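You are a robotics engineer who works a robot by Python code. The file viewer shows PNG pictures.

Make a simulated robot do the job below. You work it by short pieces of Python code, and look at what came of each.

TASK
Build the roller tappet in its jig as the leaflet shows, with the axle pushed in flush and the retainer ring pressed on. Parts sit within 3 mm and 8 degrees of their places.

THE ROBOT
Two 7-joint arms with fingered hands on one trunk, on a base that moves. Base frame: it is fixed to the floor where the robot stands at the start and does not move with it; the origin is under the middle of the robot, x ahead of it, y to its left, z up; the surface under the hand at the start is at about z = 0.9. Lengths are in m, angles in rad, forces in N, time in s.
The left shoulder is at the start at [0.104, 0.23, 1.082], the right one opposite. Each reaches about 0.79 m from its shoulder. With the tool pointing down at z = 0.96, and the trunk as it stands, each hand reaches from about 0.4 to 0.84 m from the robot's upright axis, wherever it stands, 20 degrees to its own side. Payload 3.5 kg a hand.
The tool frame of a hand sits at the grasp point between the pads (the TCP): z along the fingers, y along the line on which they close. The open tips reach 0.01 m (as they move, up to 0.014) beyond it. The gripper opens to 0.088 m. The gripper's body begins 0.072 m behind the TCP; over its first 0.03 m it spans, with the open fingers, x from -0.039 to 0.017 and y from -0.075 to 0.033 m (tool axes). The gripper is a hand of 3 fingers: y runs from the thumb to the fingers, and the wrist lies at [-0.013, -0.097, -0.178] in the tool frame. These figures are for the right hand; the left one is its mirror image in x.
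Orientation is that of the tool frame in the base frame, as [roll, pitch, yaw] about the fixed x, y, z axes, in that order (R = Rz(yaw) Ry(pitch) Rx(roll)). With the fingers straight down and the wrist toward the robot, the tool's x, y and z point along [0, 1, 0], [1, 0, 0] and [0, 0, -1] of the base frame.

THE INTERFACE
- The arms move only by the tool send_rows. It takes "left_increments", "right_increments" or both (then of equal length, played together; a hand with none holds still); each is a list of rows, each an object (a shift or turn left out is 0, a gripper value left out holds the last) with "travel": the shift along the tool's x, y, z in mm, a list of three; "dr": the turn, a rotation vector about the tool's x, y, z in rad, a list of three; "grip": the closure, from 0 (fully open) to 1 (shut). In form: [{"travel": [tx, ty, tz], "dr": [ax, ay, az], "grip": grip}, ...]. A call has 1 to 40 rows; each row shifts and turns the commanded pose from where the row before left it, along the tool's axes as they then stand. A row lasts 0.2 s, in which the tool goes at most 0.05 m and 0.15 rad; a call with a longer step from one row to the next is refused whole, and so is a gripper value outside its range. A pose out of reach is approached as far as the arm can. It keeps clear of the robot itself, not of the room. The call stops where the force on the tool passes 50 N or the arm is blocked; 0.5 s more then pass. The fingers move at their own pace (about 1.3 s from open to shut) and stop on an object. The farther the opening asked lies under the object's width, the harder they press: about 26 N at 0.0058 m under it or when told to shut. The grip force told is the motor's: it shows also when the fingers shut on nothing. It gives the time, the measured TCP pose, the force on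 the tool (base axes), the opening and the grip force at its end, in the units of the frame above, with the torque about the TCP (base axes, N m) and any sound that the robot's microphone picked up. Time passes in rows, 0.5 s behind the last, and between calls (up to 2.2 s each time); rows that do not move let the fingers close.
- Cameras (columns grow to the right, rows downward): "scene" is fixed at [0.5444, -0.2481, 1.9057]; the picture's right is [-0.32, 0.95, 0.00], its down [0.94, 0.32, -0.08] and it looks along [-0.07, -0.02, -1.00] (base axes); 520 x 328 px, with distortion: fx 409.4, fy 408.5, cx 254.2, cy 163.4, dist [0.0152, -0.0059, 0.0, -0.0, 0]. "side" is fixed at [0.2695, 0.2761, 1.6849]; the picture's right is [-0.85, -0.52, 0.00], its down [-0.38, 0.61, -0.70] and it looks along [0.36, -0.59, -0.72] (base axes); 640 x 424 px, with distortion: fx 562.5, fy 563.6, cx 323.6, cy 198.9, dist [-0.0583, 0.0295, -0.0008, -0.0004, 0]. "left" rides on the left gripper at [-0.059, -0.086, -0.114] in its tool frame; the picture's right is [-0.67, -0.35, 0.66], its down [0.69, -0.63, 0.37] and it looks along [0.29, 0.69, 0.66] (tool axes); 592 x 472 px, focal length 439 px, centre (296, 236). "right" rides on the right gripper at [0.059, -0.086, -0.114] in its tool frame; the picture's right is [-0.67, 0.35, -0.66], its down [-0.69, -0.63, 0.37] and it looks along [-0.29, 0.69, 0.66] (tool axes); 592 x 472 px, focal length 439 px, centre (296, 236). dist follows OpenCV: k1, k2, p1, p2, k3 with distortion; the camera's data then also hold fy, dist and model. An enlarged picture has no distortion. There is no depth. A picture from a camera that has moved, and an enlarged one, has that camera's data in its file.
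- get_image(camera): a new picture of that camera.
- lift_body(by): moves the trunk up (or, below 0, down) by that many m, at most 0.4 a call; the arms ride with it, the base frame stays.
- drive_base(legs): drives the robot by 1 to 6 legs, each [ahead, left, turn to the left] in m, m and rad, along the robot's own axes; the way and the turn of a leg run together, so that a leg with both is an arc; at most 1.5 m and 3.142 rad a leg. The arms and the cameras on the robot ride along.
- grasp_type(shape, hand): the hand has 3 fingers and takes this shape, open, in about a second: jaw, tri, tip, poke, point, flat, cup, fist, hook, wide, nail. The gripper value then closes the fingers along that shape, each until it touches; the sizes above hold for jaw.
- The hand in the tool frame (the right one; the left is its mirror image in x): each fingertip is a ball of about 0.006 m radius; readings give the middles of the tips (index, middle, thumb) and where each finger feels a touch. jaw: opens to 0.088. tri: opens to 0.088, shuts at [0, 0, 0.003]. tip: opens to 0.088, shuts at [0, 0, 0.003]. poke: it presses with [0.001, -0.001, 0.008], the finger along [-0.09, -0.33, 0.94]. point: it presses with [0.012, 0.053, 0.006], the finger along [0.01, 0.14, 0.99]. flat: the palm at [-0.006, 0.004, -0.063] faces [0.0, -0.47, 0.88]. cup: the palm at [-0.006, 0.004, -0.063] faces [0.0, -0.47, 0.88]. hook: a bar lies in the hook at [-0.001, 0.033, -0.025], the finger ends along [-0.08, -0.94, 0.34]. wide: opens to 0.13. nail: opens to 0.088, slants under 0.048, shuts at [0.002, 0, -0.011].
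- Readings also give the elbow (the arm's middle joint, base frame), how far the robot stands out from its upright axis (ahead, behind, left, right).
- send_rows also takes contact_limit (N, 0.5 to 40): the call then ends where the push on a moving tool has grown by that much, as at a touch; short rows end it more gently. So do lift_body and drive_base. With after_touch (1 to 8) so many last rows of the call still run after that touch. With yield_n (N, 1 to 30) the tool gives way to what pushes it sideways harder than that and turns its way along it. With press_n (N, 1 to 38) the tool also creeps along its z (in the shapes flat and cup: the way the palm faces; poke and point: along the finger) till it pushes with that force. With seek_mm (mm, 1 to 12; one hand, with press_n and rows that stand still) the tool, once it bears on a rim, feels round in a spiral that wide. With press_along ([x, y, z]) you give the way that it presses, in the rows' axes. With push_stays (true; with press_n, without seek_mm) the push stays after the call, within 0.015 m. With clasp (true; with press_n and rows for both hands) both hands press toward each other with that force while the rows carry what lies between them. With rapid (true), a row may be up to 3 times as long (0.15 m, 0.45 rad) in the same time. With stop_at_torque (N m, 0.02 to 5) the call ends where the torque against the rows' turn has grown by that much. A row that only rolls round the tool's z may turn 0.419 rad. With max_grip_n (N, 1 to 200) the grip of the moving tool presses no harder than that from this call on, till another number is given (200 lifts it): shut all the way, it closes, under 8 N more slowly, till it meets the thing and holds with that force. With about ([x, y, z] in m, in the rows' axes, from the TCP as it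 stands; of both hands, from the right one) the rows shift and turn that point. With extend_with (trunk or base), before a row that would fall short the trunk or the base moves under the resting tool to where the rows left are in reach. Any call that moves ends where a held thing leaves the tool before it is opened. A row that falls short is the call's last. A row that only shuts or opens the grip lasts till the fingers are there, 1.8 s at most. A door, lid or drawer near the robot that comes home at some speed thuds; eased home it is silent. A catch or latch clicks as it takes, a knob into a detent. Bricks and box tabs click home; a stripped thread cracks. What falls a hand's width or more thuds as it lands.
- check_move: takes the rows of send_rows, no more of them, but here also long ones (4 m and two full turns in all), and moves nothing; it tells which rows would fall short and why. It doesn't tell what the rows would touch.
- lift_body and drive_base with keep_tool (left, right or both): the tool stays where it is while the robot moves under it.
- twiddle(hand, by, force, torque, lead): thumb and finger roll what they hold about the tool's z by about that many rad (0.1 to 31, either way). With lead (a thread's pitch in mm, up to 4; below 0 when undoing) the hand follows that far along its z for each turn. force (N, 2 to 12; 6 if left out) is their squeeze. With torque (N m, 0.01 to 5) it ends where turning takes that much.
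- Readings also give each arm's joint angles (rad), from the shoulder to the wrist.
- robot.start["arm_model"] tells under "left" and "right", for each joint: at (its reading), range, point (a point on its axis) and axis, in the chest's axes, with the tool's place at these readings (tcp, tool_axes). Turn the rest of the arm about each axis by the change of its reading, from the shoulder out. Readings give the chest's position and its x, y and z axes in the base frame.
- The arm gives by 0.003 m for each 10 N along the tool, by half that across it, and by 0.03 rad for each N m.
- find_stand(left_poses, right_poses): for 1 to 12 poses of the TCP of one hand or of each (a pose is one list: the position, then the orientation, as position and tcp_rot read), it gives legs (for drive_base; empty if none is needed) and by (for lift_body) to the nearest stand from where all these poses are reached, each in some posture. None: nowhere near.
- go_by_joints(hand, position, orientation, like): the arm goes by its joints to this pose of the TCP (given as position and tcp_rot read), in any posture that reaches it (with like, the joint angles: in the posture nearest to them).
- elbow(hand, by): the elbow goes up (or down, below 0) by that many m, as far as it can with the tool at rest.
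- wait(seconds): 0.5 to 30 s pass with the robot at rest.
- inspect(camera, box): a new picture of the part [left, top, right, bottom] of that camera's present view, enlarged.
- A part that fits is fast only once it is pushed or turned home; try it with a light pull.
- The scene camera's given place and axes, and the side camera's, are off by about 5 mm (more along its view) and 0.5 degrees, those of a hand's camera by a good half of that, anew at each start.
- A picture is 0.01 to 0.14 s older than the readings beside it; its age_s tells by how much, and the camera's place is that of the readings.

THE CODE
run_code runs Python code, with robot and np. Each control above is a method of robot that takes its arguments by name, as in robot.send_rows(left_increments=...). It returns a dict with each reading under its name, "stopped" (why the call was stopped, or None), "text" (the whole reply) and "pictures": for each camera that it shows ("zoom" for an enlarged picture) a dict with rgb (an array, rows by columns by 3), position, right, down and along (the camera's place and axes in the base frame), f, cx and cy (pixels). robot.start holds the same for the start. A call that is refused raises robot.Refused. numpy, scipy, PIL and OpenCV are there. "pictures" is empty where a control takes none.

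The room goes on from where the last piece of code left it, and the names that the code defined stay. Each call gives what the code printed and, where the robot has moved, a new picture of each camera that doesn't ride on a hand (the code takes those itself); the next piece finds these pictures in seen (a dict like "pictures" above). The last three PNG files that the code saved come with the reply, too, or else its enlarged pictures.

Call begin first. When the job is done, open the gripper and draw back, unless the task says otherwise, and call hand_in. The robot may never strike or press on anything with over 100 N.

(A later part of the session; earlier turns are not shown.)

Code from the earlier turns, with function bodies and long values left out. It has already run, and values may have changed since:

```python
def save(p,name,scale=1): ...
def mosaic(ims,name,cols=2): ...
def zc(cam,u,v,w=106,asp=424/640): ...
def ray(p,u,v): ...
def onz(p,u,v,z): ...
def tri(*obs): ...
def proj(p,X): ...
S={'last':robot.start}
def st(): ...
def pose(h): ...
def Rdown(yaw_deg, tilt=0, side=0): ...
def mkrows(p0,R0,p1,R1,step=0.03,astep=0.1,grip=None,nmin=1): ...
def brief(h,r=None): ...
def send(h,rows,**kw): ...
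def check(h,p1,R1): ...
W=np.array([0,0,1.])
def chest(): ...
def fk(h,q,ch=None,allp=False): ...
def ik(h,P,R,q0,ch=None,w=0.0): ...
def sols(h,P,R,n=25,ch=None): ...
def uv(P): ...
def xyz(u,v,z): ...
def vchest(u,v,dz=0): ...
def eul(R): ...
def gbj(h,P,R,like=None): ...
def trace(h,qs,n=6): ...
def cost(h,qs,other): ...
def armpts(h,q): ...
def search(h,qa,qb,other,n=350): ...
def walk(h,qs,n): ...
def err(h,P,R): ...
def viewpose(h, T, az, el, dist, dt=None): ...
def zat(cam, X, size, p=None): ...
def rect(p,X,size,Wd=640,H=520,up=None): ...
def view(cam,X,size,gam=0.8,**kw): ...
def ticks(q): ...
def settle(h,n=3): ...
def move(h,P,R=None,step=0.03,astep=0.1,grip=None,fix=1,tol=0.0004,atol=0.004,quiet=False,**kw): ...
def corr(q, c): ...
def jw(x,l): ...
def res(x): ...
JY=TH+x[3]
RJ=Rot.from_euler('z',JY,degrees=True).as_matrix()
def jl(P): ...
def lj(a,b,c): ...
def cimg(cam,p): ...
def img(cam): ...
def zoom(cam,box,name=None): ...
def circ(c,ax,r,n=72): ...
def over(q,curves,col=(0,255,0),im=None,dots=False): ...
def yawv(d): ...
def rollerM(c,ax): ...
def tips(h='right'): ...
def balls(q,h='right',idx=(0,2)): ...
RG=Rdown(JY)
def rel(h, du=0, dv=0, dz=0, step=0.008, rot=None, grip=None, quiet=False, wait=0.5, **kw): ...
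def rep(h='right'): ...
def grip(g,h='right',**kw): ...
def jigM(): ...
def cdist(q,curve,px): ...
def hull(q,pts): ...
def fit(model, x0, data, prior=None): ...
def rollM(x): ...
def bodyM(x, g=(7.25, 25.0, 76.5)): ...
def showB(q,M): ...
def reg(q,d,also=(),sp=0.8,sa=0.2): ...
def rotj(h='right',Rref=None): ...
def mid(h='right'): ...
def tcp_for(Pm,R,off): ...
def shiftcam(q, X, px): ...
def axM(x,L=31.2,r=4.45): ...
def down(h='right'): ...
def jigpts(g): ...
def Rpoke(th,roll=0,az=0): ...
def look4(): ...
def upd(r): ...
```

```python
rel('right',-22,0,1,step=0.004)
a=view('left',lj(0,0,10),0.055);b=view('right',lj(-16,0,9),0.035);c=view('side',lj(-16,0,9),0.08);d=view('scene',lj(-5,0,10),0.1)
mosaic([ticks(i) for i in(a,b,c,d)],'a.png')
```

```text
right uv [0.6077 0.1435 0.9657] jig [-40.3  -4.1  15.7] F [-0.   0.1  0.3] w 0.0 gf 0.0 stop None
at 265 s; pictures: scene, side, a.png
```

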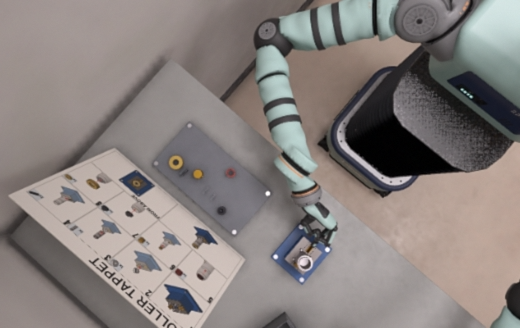

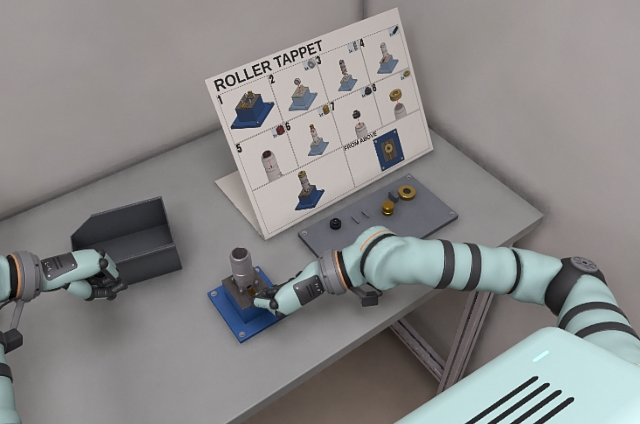

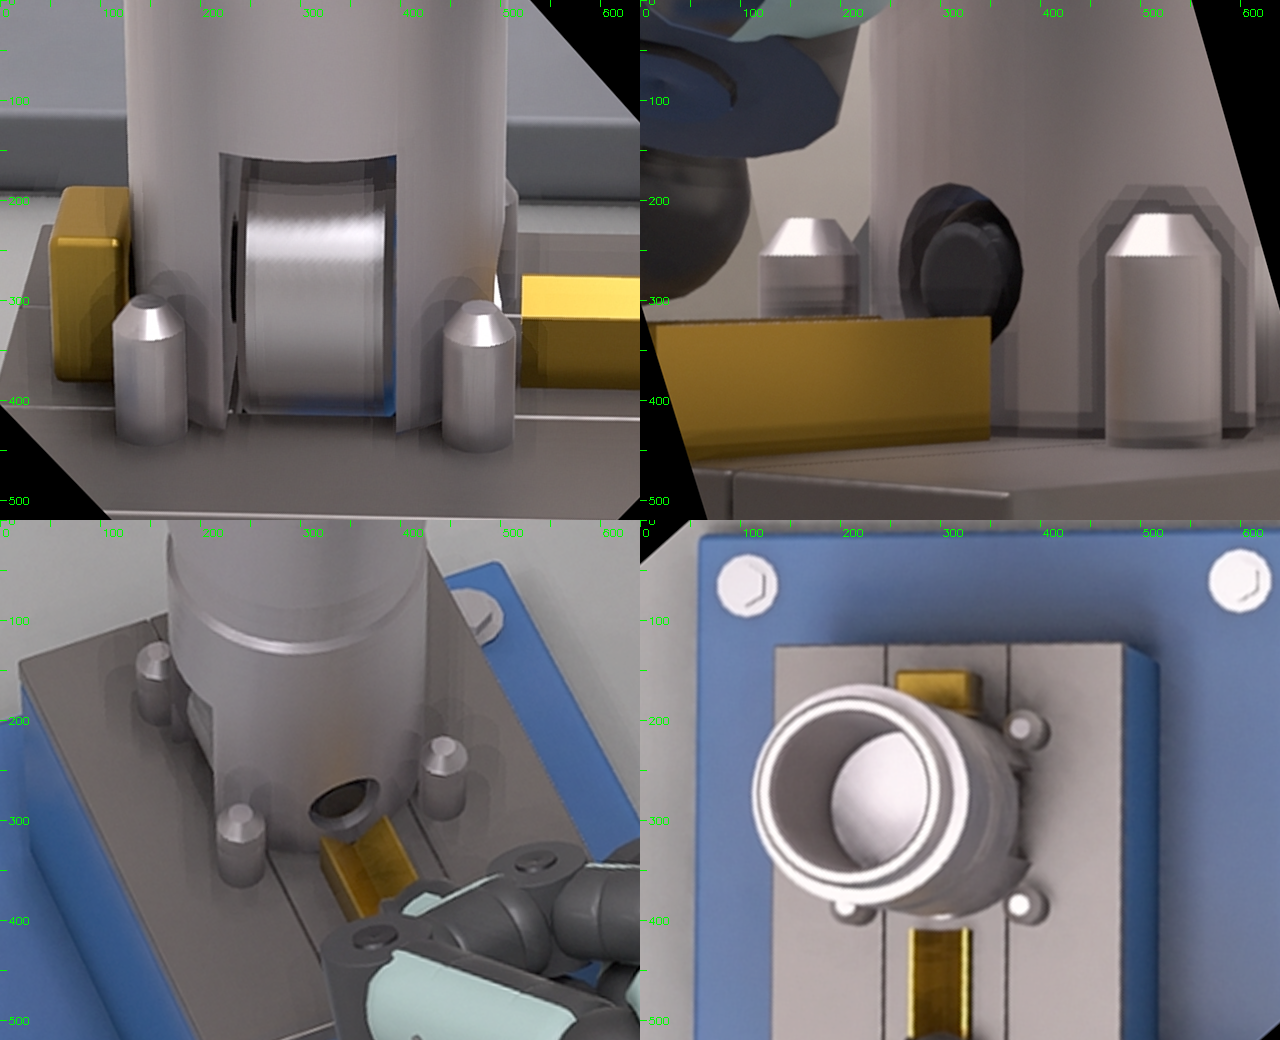

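```python
rel('right',-40,-10,30,step=0.012)
move('right',lj(-85,-80,90),Rdown(JY+60,0,-20),fix=0,step=0.02)
move('right',lj(-50,-200,80),Rdown(JY),fix=0,step=0.02)
r=upd(robot.grasp_type(shape='tri',hand='right'));grip(0.56)
S0=xyz(0.607,-0.105,0.927)
move('right',S0+[0,0,0.03],RG,fix=0,step=0.015)
print(st()['right_fingertips'],st()['right_joint angles'])
a=view('left',S0,0.07);b=view('right',S0,0.06)
mosaic([ticks(i) for i in(a,b)],'a.png')
```

```text
right uv [0.5678 0.1362 0.9969] jig [-80.1 -11.6  46.9] F [-0.2 -0.5 -0.2] w 0.0 gf 0.0 stop None
right at [0.5612 0.0673 1.0401] err mm [ 1.2  0.6 -0.1] deg [ 0.01 -0.29 -0.22] F [-0.4, -0.2, 0.0] w 0.0 gf 0.1 stop None
right at [ 0.5979 -0.0505  1.0286] err mm [-1.4 -1.8  1.4] deg [0.26 0.23 0.12] F [0.3, -0.5, 0.1] w 0.0 gf 0.1 stop None
right uv [ 0.5979 -0.0505  1.0286] jig [ -48.6 -198.1   78.6] F [ 0.   0.7 -0.2] w 0.0384 gf 0.1 stop None
right at [ 0.6053 -0.1057  0.957 ] err mm [1.7 0.7 0. ] deg [ 0.09  0.06 -0.22] F [0.5, 0.3, -0.3] w 0.0389 gf 0.1 stop None
[[0.0067, 0.0248, 0.0036], [-0.0083, 0.0247, 0.0033], [-0.0002, -0.0251, 0.0032]] [1.148, 1.44, -0.894, 1.859, 1.511, -1.29, 1.182]
at 279 s; pictures: scene, side, a.png
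```

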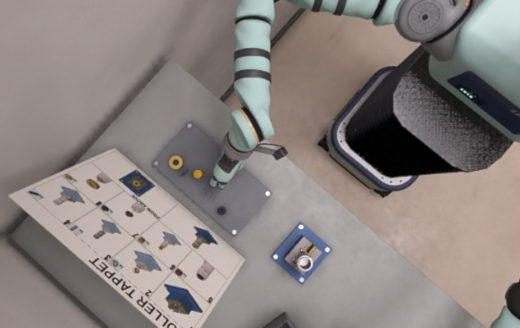

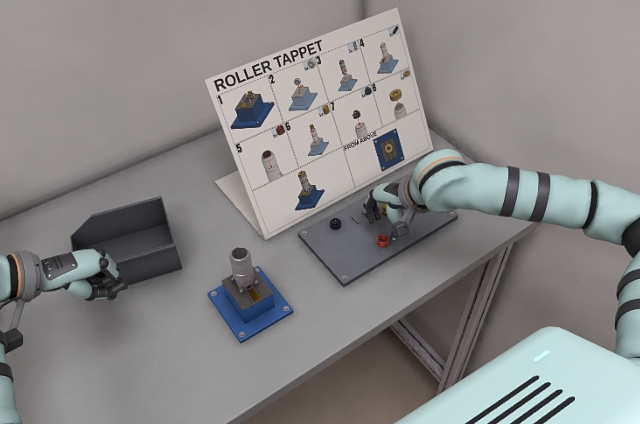

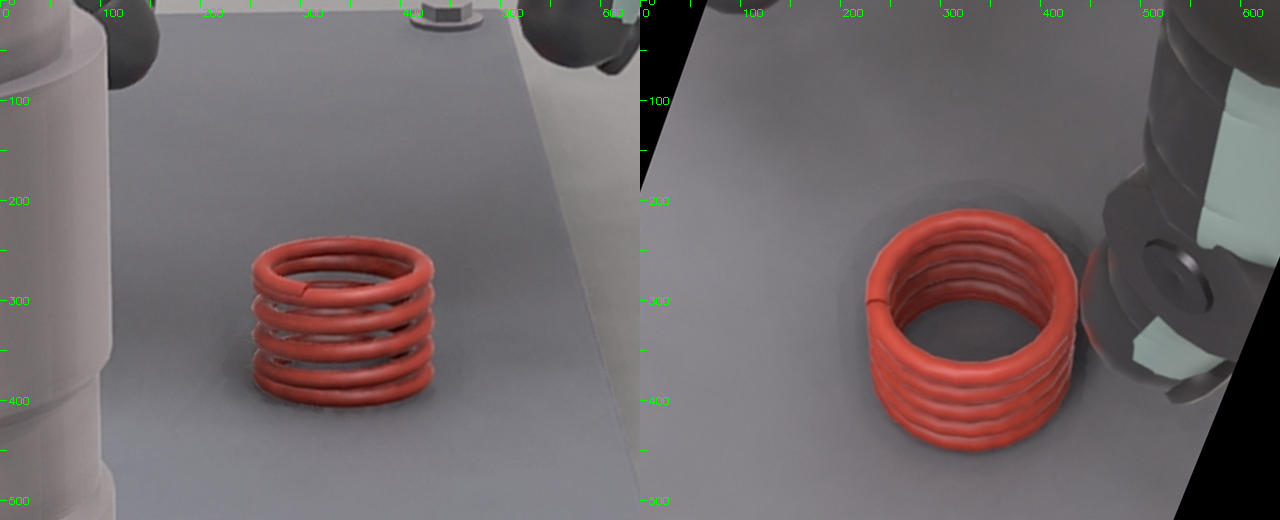

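```python
X,e=tri((a,343,270),(b,332,298));print(uv(X),e)
S0=np.r_[X[:2],0.926]
def goto(P,h='right',**kw):
    e=RJ.T@(np.array(P)-pose(h)[0])*1000; return rel(h,*e,**kw)
goto(S0+RJ@np.array([0.0,-0.0005,0.012]),step=0.006,grip=0.63)
goto(S0+RJ@np.array([0.0,-0.0005,0.0]),step=0.003,contact_limit=2)
print(st()['right_fingertips'])
a=view('left',S0,0.07);b=view('right',S0,0.06)
mosaic([ticks(i) for i in(a,b)],'a.png')
```

```text
[ 0.6041 -0.1041  0.9258] [0.0005 0.0005]
right uv [ 0.6055 -0.1046  0.9383] jig [ -40.6 -252.2  -11.7] F [-0.6 -0.   0.4] w 0.0327 gf 0.0 stop None
right uv [ 0.604  -0.1042  0.9249] jig [ -42.  -251.8  -25.1] F [ 0.  -0.1  0. ] w 0.0327 gf 0.0 stop None
[[0.0069, 0.0214, 0.0027], [-0.0079, 0.0221, 0.003], [0.0, -0.0225, 0.0022]]
at 283 s; pictures: scene, side, a.png
```

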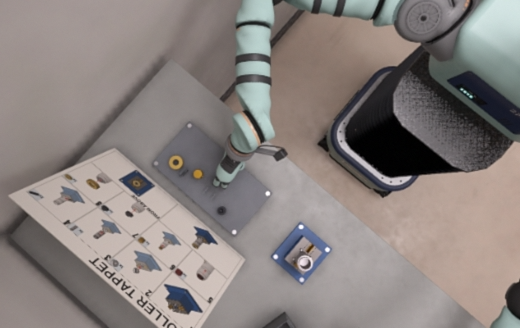

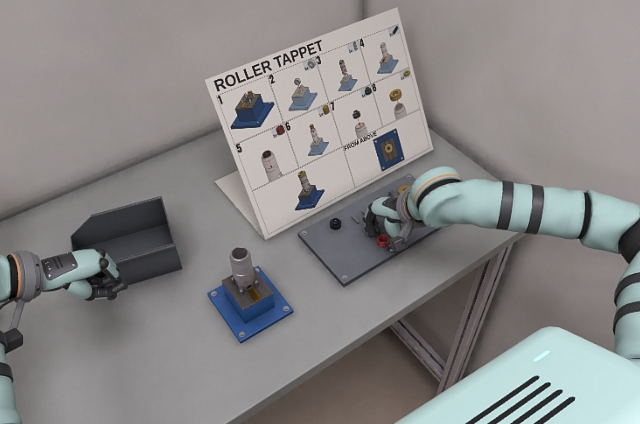

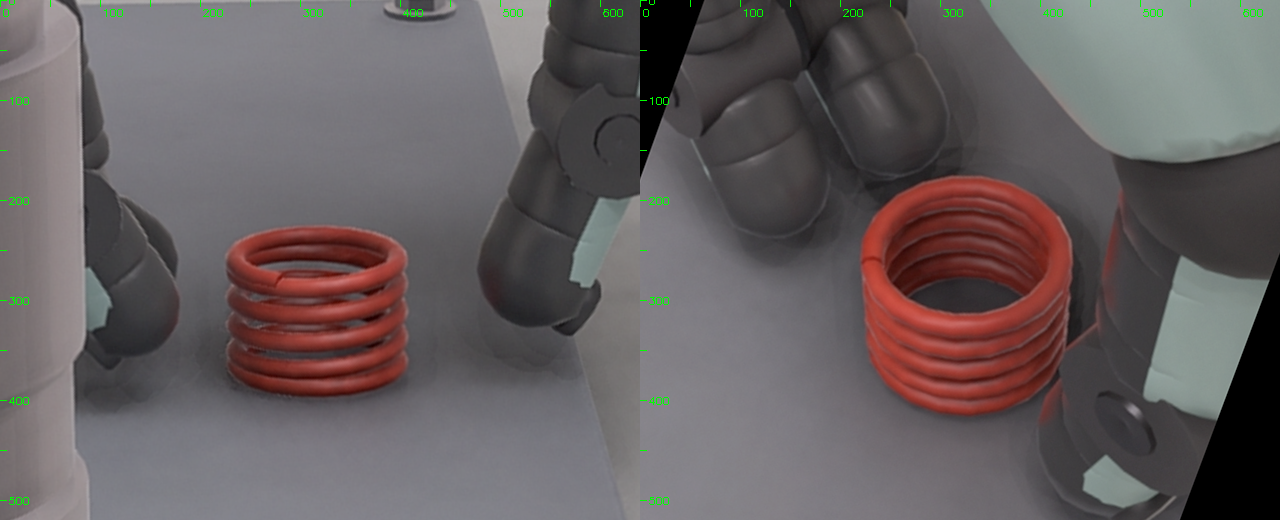

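```python
rel('right',0,-0.9,-0.8,contact_limit=2)
r=grip(1,max_grip_n=4);print(r['right_fingertips'],r.get('right_touch'))
a=view('left',S0,0.07)
rel('right',0,0,15,step=0.005)
print(st()['right_fingertips'],st().get('right_touch'))
b=view('left',S0+[0,0,0.01],0.07);c=view('right',S0+[0,0,0.012],0.06)
mosaic([ticks(i) for i in(a,b,c)],'a.png')
```

```text
right uv [ 0.6036 -0.105   0.9258] jig [ -42.4 -252.6  -24.2] F [-0.5 -0.   0.5] w 0.0327 gf 0.1 stop None
right uv [ 0.6036 -0.1049  0.9259] jig [ -42.5 -252.5  -24.1] F [-0.5  0.7 -0.7] w 0.0125 gf 3.9 stop None
[[0.0074, 0.0108, 0.0038], [-0.0068, 0.014, 0.0027], [0.0002, -0.0142, 0.0027]] [[0.004, 0.0067, 0.0037], [-0.0054, 0.0092, 0.003], [0.0, -0.0095, 0.0025]]
right uv [ 0.6032 -0.1062  0.94  ] jig [ -42.8 -253.8  -10. ] F [-0.6 -0.5 -0.7] w 0.0142 gf 3.9 stop None
[[0.0069, 0.0089, 0.0028], [-0.0068, 0.014, 0.0027], [0.0001, -0.015, 0.0019]] [[0.0044, 0.0067, 0.0028], [-0.0048, 0.0093, 0.003], [0.0006, -0.0103, 0.0023]]
at 288 s; pictures: scene, side, a.png
```

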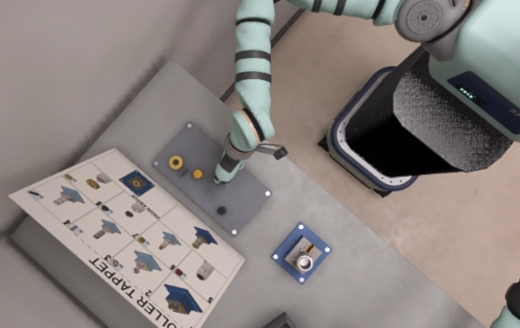

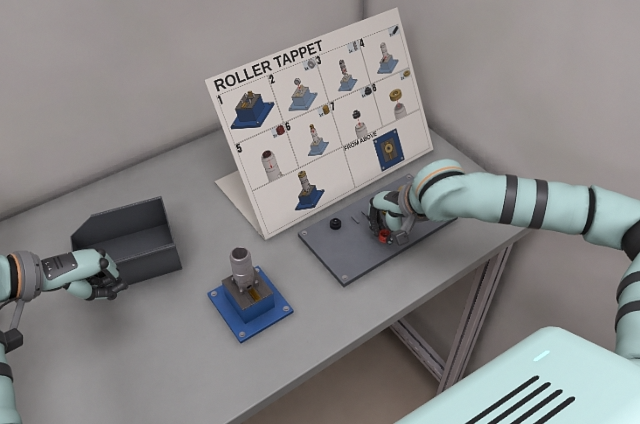

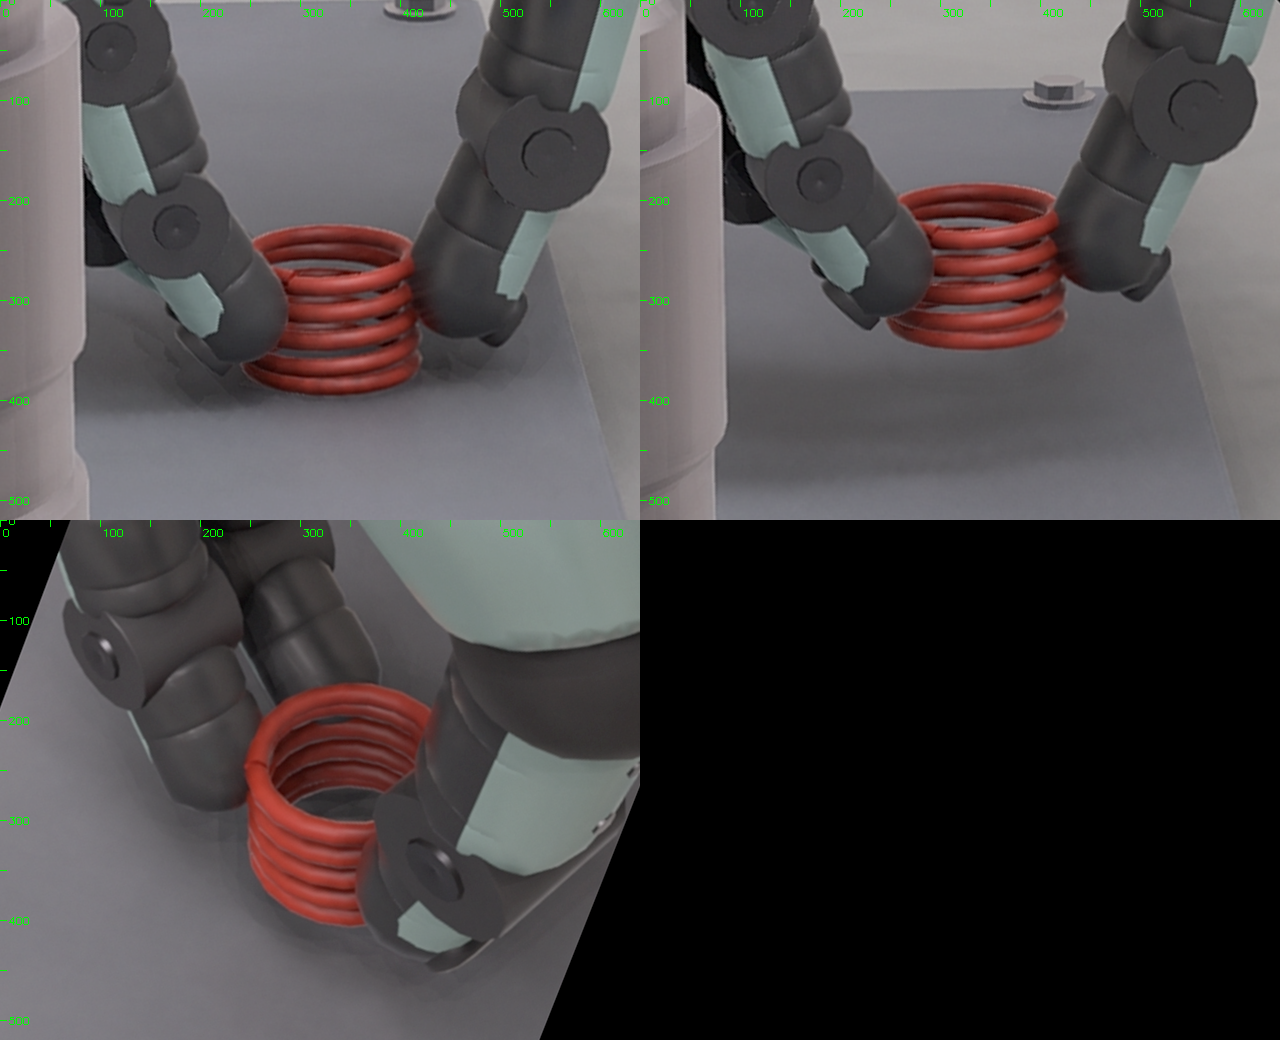

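```python
rel('right',0,0,120,step=0.03,wait=0)
move('right',lj(1,-1,108),RG,fix=0,step=0.03)
goto(lj(1,-1,95),step=0.004,contact_limit=2)
print(st()['right_fingertips'],st().get('right_touch'))
def looktop(z=80,s=0.06):
    a=view('left',lj(0,0,z),s);b=view('right',lj(0,0,z),s);mosaic([ticks(i) for i in(a,b)],'a.png');return a,b
a,b=looktop()
```

```text
right uv [ 0.6052 -0.1061  1.0605] jig [ -40.8 -253.7  110.5] F [ 0.2 -0.2 -0.4] w 0.0142 gf 3.7 stop None
right at [0.6483 0.1455 1.0566] err mm [0.7 0.8 1.4] deg [ 0.15 -0.29  0.07] F [-0.3, -0.3, 0.7] w 0.0142 gf 3.9 stop None
right uv [0.648  0.1464 1.0451] jig [-0.  -0.8 95.1] F [-0.3 -0.8 -0.2] w 0.0142 gf 3.6 stop None
[[0.0069, 0.0089, 0.0028], [-0.0068, 0.014, 0.0027], [0.0001, -0.015, 0.0019]] [[0.0052, 0.0065, 0.0035], [-0.0051, 0.0086, 0.0034], [-0.0006, -0.0103, 0.0023]]
at 294 s; pictures: scene, side, a.png
```

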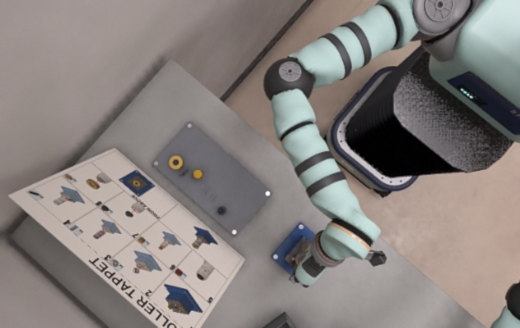

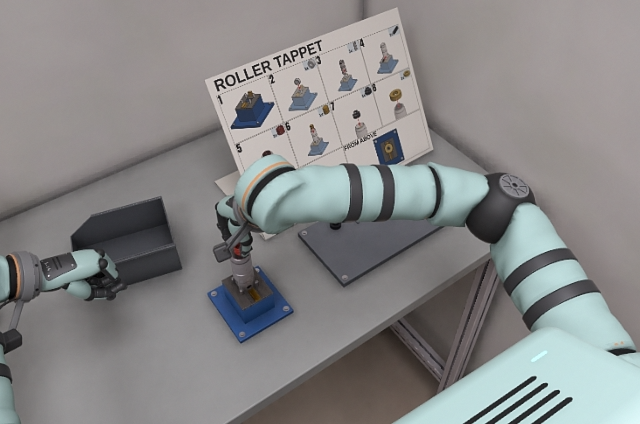

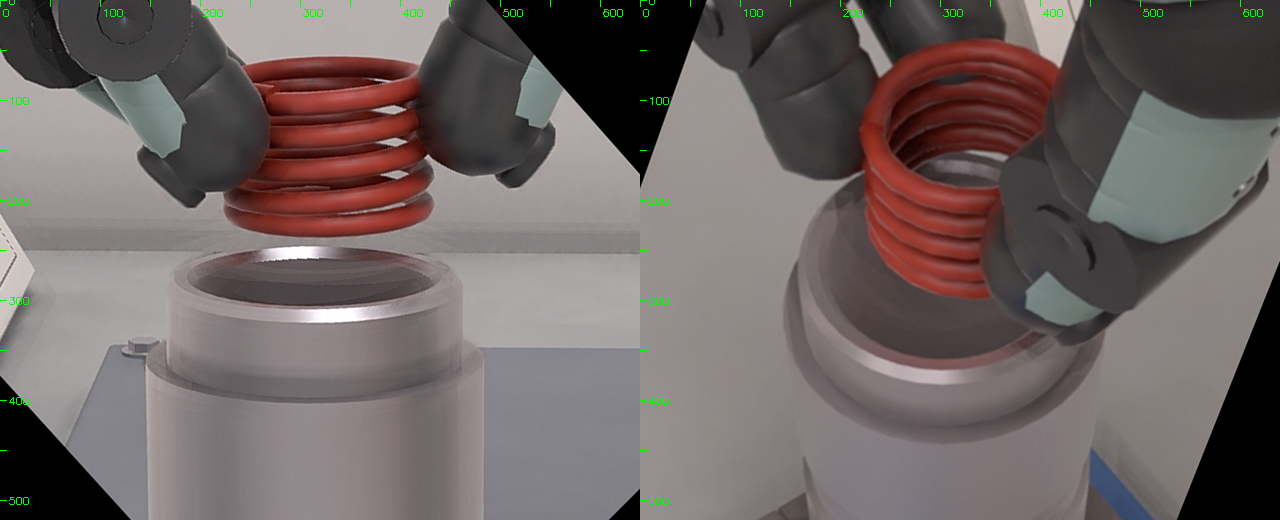

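```python
def offs(a,b,da,db,X=None):
    X=lj(0,0,80) if X is None else X
    A=[];y=[]
    for q,d in((a,da),(b,db)):
        A.append((RJ.T@q['right'])[:2]);y.append(d*((X-q['position'])@q['along'])/q['f']*1000)
    s=np.linalg.solve(A,y);print('offset u,v',s.round(2));return s
s=offs(a,b,329-315,333-305)
rel('right',-s[0],-s[1],-3,step=0.002,contact_limit=1.5)
a,b=looktop()
```

```text
offset u,v [-1.2  -2.36]
right uv [0.6488 0.1491 1.0439] jig [ 0.7  1.9 93.9] F [ 0.   0.7 -0.6] w 0.0142 gf 4.0 stop None
at 295 s; pictures: scene, side, a.png
```

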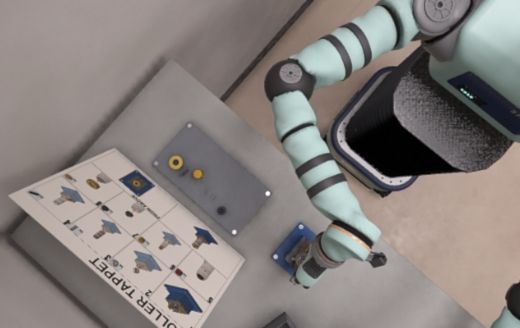

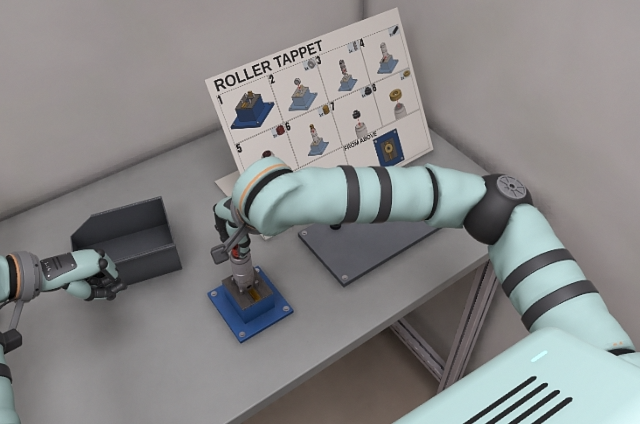

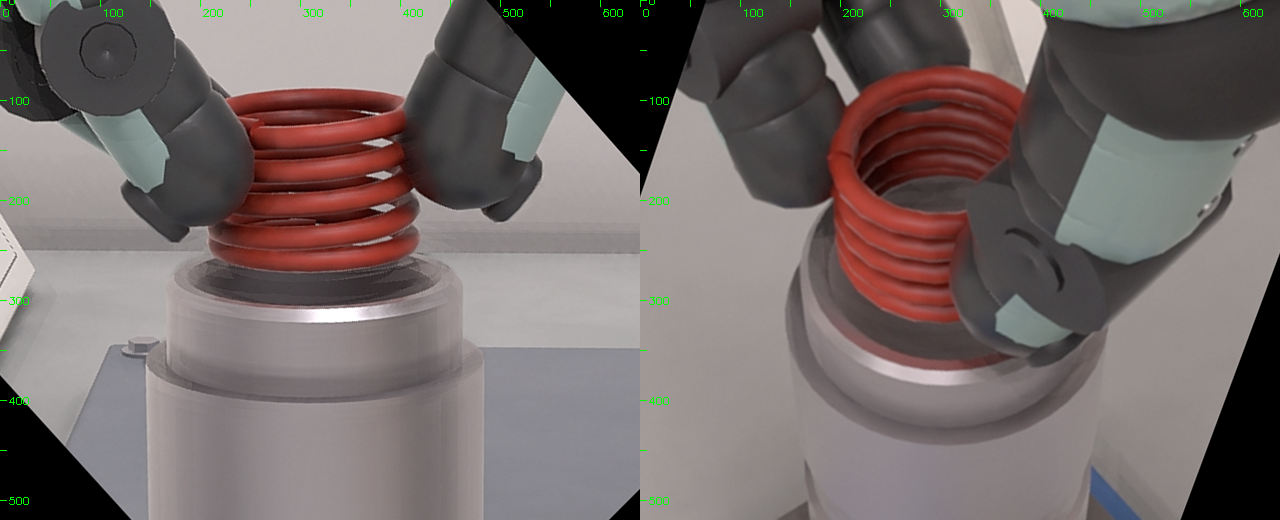

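```python
rel('right',0,-0.4,-6.5,step=0.001,contact_limit=1.5)
a,b=looktop()
```

```text
right uv [0.6481 0.1492 1.0387] jig [ 0.   2.  88.7] F [-0.5  0.6  0. ] w 0.0142 gf 3.9 stop None
at 298 s; pictures: scene, side, a.png
```

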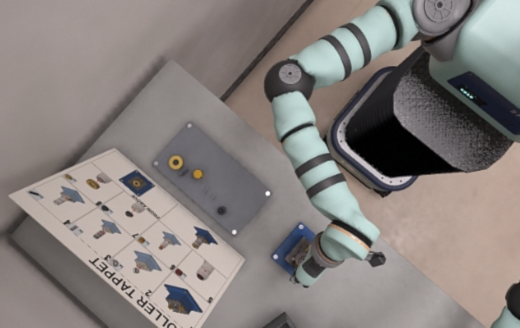

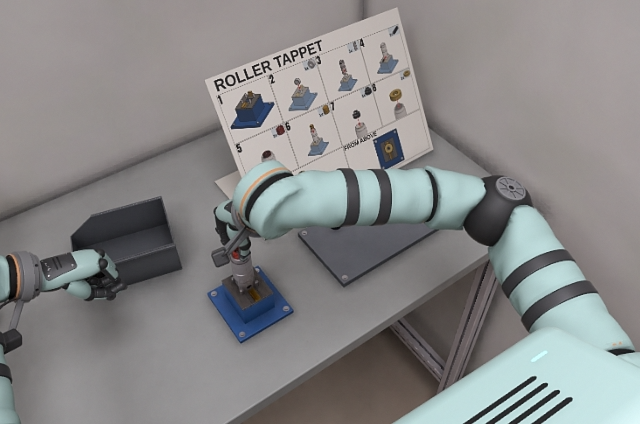

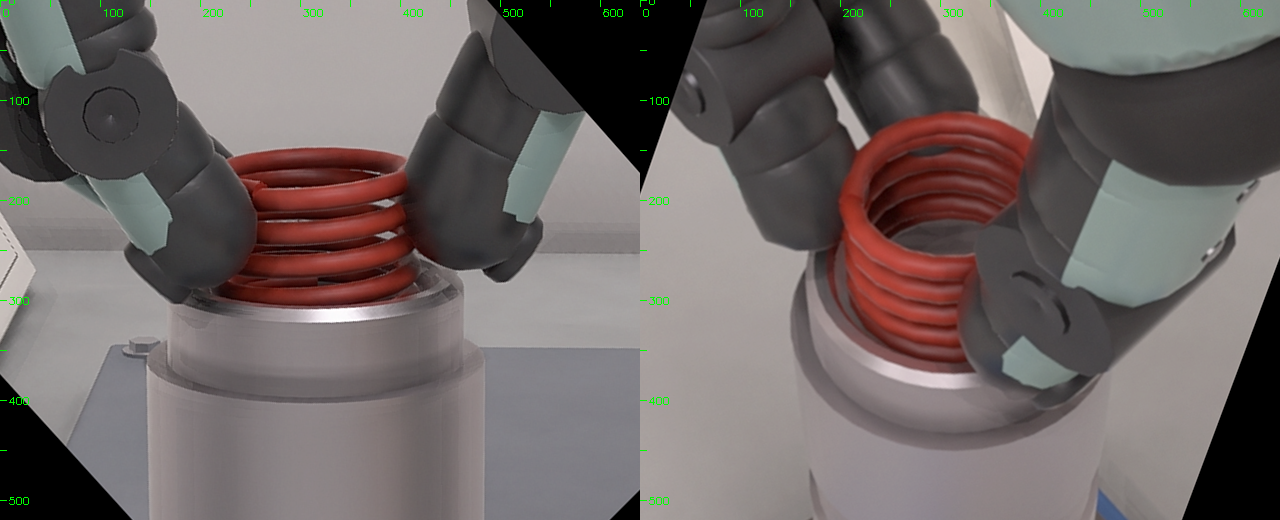

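```python
rel('right',0,0,-1.3,step=0.0005,contact_limit=1.2)
grip(0.62)
rel('right',0,0,25,step=0.008)
a=view('left',lj(0,0,70),0.07);b=view('right',lj(0,0,72),0.06)
move('right',lj(-20,-200,130),RG,fix=0)
d=view('scene',lj(0,0,60),0.1);c=view('side',lj(0,0,50),0.12)
mosaic([ticks(i) for i in(a,b,c,d)],'a.png')
```

```text
right uv [0.6486 0.1492 1.0387] jig [ 0.6  2.  88.7] F [-0.8 -0.8  0.6] w 0.0127 gf 4.0 stop stopped in row 2 (right hand): the force on the tool changed by as much as was asked; the commanded pose now lies on the row's line, as far along as the tool got
right uv [0.6478 0.1489 1.0381] jig [-0.3  1.7 88.1] F [0.1 0.  0.5] w 0.0329 gf 0.0 stop None
right uv [0.6484 0.1481 1.0625] jig [  0.4   0.9 112.5] F [ 0.9 -0.2  0.5] w 0.0333 gf 0.0 stop None
right at [ 0.626  -0.0522  1.0802] err mm [ 0.4 -0.4 -0.2] deg [-0.03  0.11  0.12] F [-0.2, -0.7, 0.2] w 0.0333 gf 0.1 stop None
at 305 s; pictures: scene, side, a.png
```

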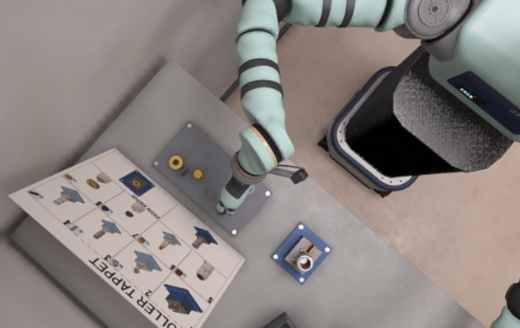

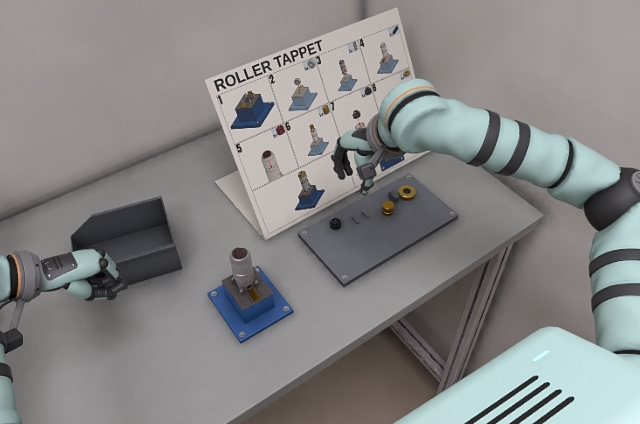

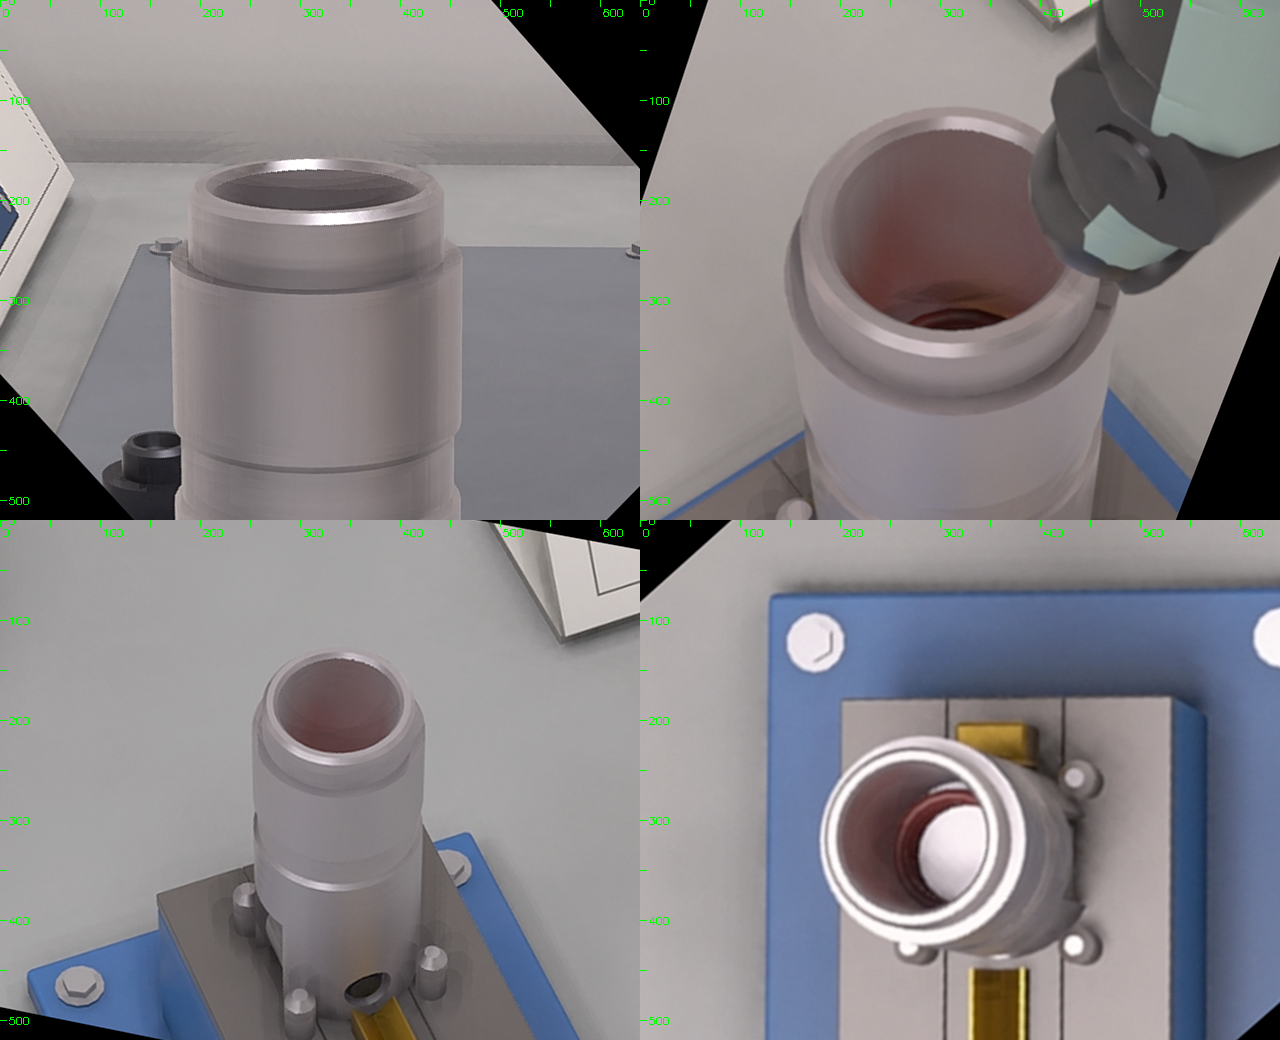

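```python
P0=xyz(0.658,-0.162,0.932)
move('right',P0+[0,0,0.035],RG,fix=0,step=0.025,grip=0.58)
print(uv(st()['right_elbow']))
a=view('left',P0,0.07);b=view('right',P0-[0,0,0.008],0.06);c=view('side',P0,0.12)
lf=zc('side',332,123,30)
mosaic([ticks(i) for i in(a,b,c)]+[lf],'a.png')
```

```text
right at [ 0.6589 -0.1622  0.9635] err mm [-0.9  0.2  3.5] deg [-0.03  0.11  0.12] F [-0.3, -0.7, -0.5] w 0.0365 gf 0.1 stop None
[ 0.2862 -0.2665  1.1216]
at 308 s; pictures: scene, side, a.png
```

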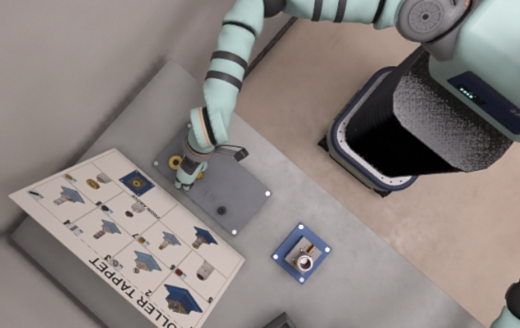

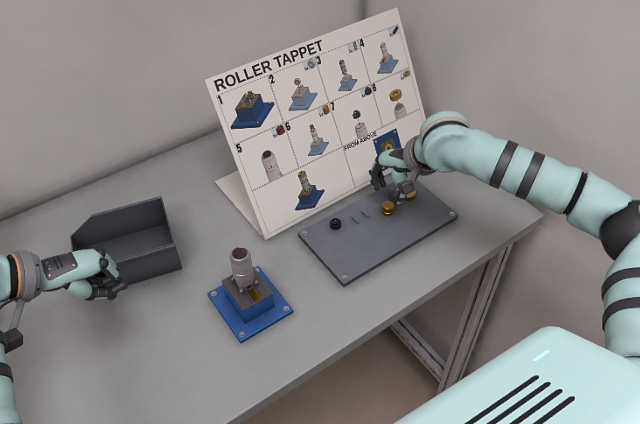

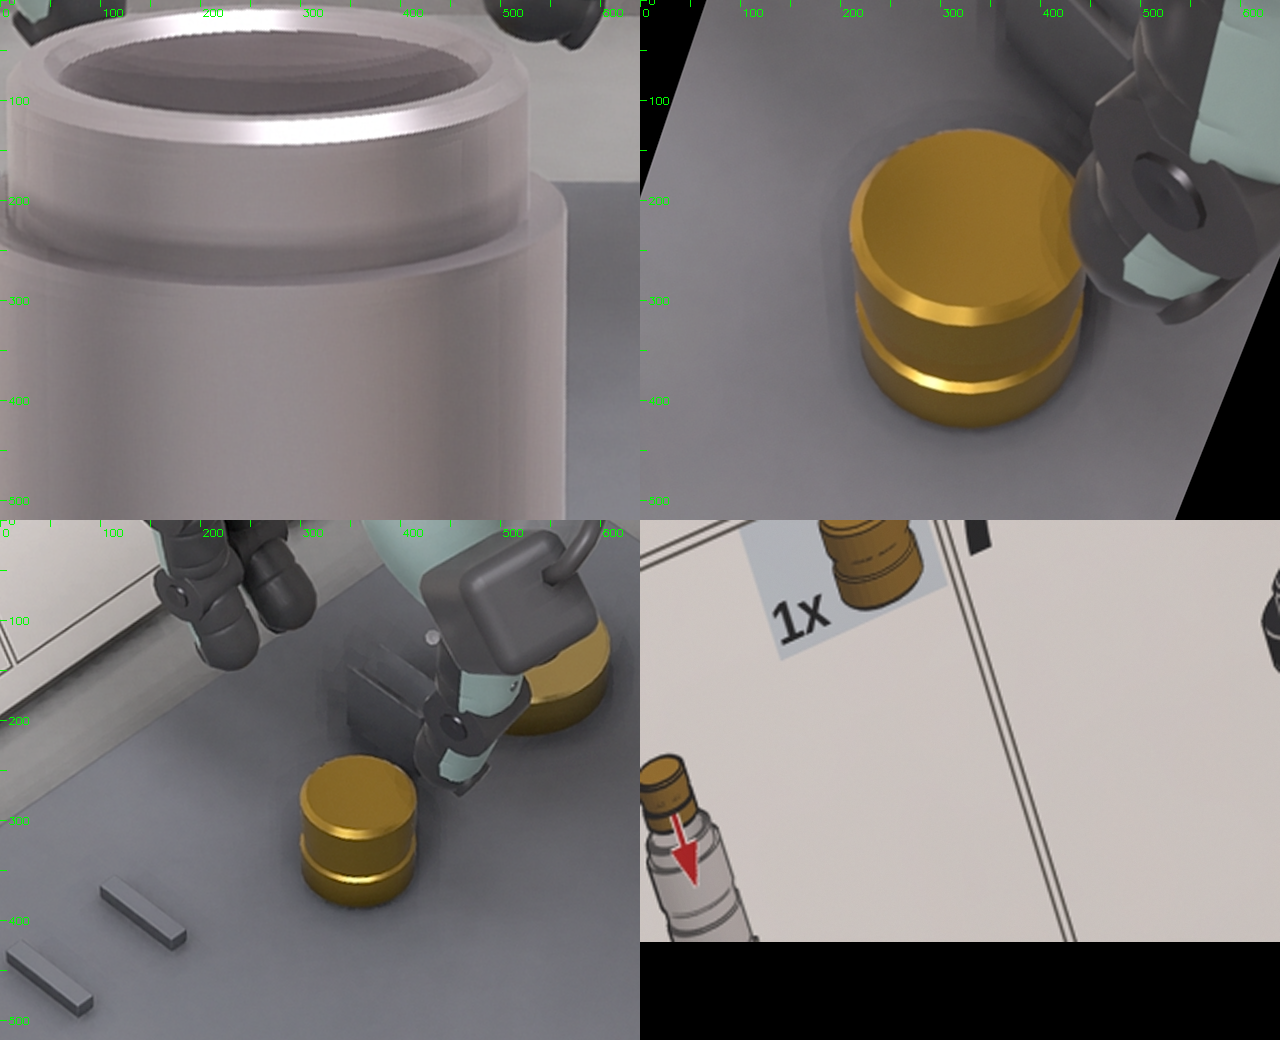

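```python
def cylM(x,r,h,ch=1.0):
    c=lj(*x[:3]);cs=[circ(c+[0,0,z/1000],W,rr/1000,48) for rr,z in((r-ch,0),(r,ch),(r,h-ch),(r-ch,h))]
    return {'sil*':np.vstack(cs),'top':cs[3],'tc':[c+[0,0,h/1000]]}
xp=fit(lambda x:cylM(x[:3],x[3],x[4]),np.r_[jl(P0)[:2],-38,10.6,20],[(b,'tc',[(328,218)]),(b,'sil*',[(210,225),(221,340),(330,429),(441,320),(328,128)]),(b,'top',[(222,215),(325,308)])],prior=[5,5,0.1,1,2])
P0=lj(xp[0],xp[1],-38+xp[4]);print(uv(P0))
goto(P0+RJ@np.array([0.0,-0.0012,0.012]),step=0.006,grip=0.61)
goto(P0+RJ@np.array([0.0,-0.0012,-0.0005]),step=0.003,contact_limit=2)
b=view('right',P0,0.06);c=view('side',P0,0.12)
mosaic([ticks(i) for i in(b,c)],'a.png')
```

```text
fit [  10.89 -309.13  -38.     10.72   20.91] res [ 1.8 -1.2 -0.8  1.2 -0.1 -1.  -0.6 -0.5 -0.6 -0.3  0.   0.   0.1  0.5]
[ 0.6565 -0.162   0.9329]
right uv [ 0.656  -0.1625  0.9465] jig [  10.5 -309.6   -3.5] F [-0.2 -0.4  0.1] w 0.0353 gf 0.1 stop None
right uv [ 0.6563 -0.1637  0.9346] jig [  10.7 -310.8  -15.4] F [ 1.1  0.3 -0.2] w 0.0353 gf 0.0 stop None
at 311 s; pictures: scene, side, a.png
```

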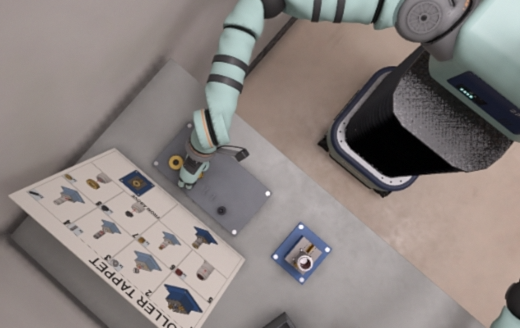

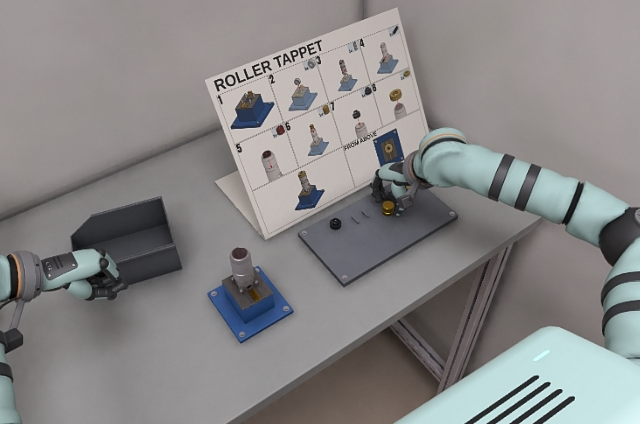

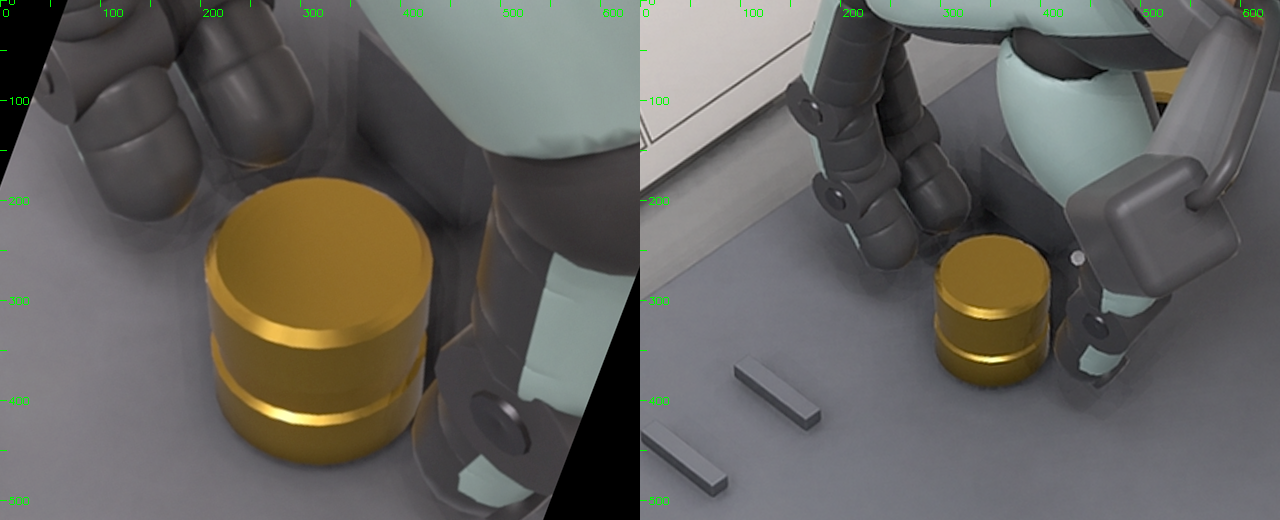

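```python
rel('right',0,0.3,-2,contact_limit=2)
r=grip(1,max_grip_n=5);print(r['right_fingertips'],r.get('right_touch'))
rel('right',0,0,15,step=0.005)
print(st()['right_fingertips'],st().get('right_touch'))
c=view('right',P0+[0,0,0.012],0.06);save(ticks(c),'b.png')
if st()['right_finger_force']>2 and st()['right_grip_width']>0.01 and not st()['stopped']:
    rel('right',0,0,118,step=0.03,wait=0)
    move('right',lj(1,0,116),RG,fix=0,step=0.03)
    goto(lj(1,0,102),step=0.004,contact_limit=2)
    a,b=looktop(84)
```

```text
right uv [ 0.6561 -0.1627  0.9315] jig [  10.5 -309.8  -18.5] F [ 0.5 -0.8 -1.2] w 0.0353 gf 0.1 stop None
right uv [ 0.6561 -0.1626  0.9316] jig [  10.5 -309.7  -18.4] F [ 0.   0.  -0.2] w 0.0173 gf 3.6 stop None
[[0.0077, 0.0118, 0.003], [-0.0074, 0.0128, 0.0031], [0.0, -0.0169, 0.0016]] [[0.0053, 0.0092, 0.0032], [-0.0041, 0.0086, 0.0032], [0.0002, -0.0118, 0.0029]]
right uv [ 0.656  -0.1636  0.9465] jig [  10.5 -310.7   -3.5] F [-0.6  0.1 -0.9] w 0.0172 gf 4.9 stop None
[[0.0068, 0.0131, 0.0033], [-0.0074, 0.0128, 0.0031], [0.0016, -0.0155, 0.0024]] [[0.0053, 0.0088, 0.0026], [-0.0049, 0.0095, 0.0029], [0.0001, -0.0108, 0.0016]]
right uv [ 0.6558 -0.1626  1.0629] jig [  10.3 -309.7  112.9] F [ 0.6 -0.6 -0.1] w 0.0172 gf 4.8 stop None
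right at [0.6531 0.1488 1.0698] err mm [-4.1 -1.6 -3.8] deg [-0.15 -0.52  0.01] F [-0.6, 0.6, -0.8] w 0.0167 gf 5.3 stop None
right uv [0.647  0.1452 1.0507] jig [ -1.   -2.1 100.7] F [-0.3 -0.1  0.3] w 0.0167 gf 4.7 stop None
at 322 s; pictures: scene, side, b.png, a.png
```

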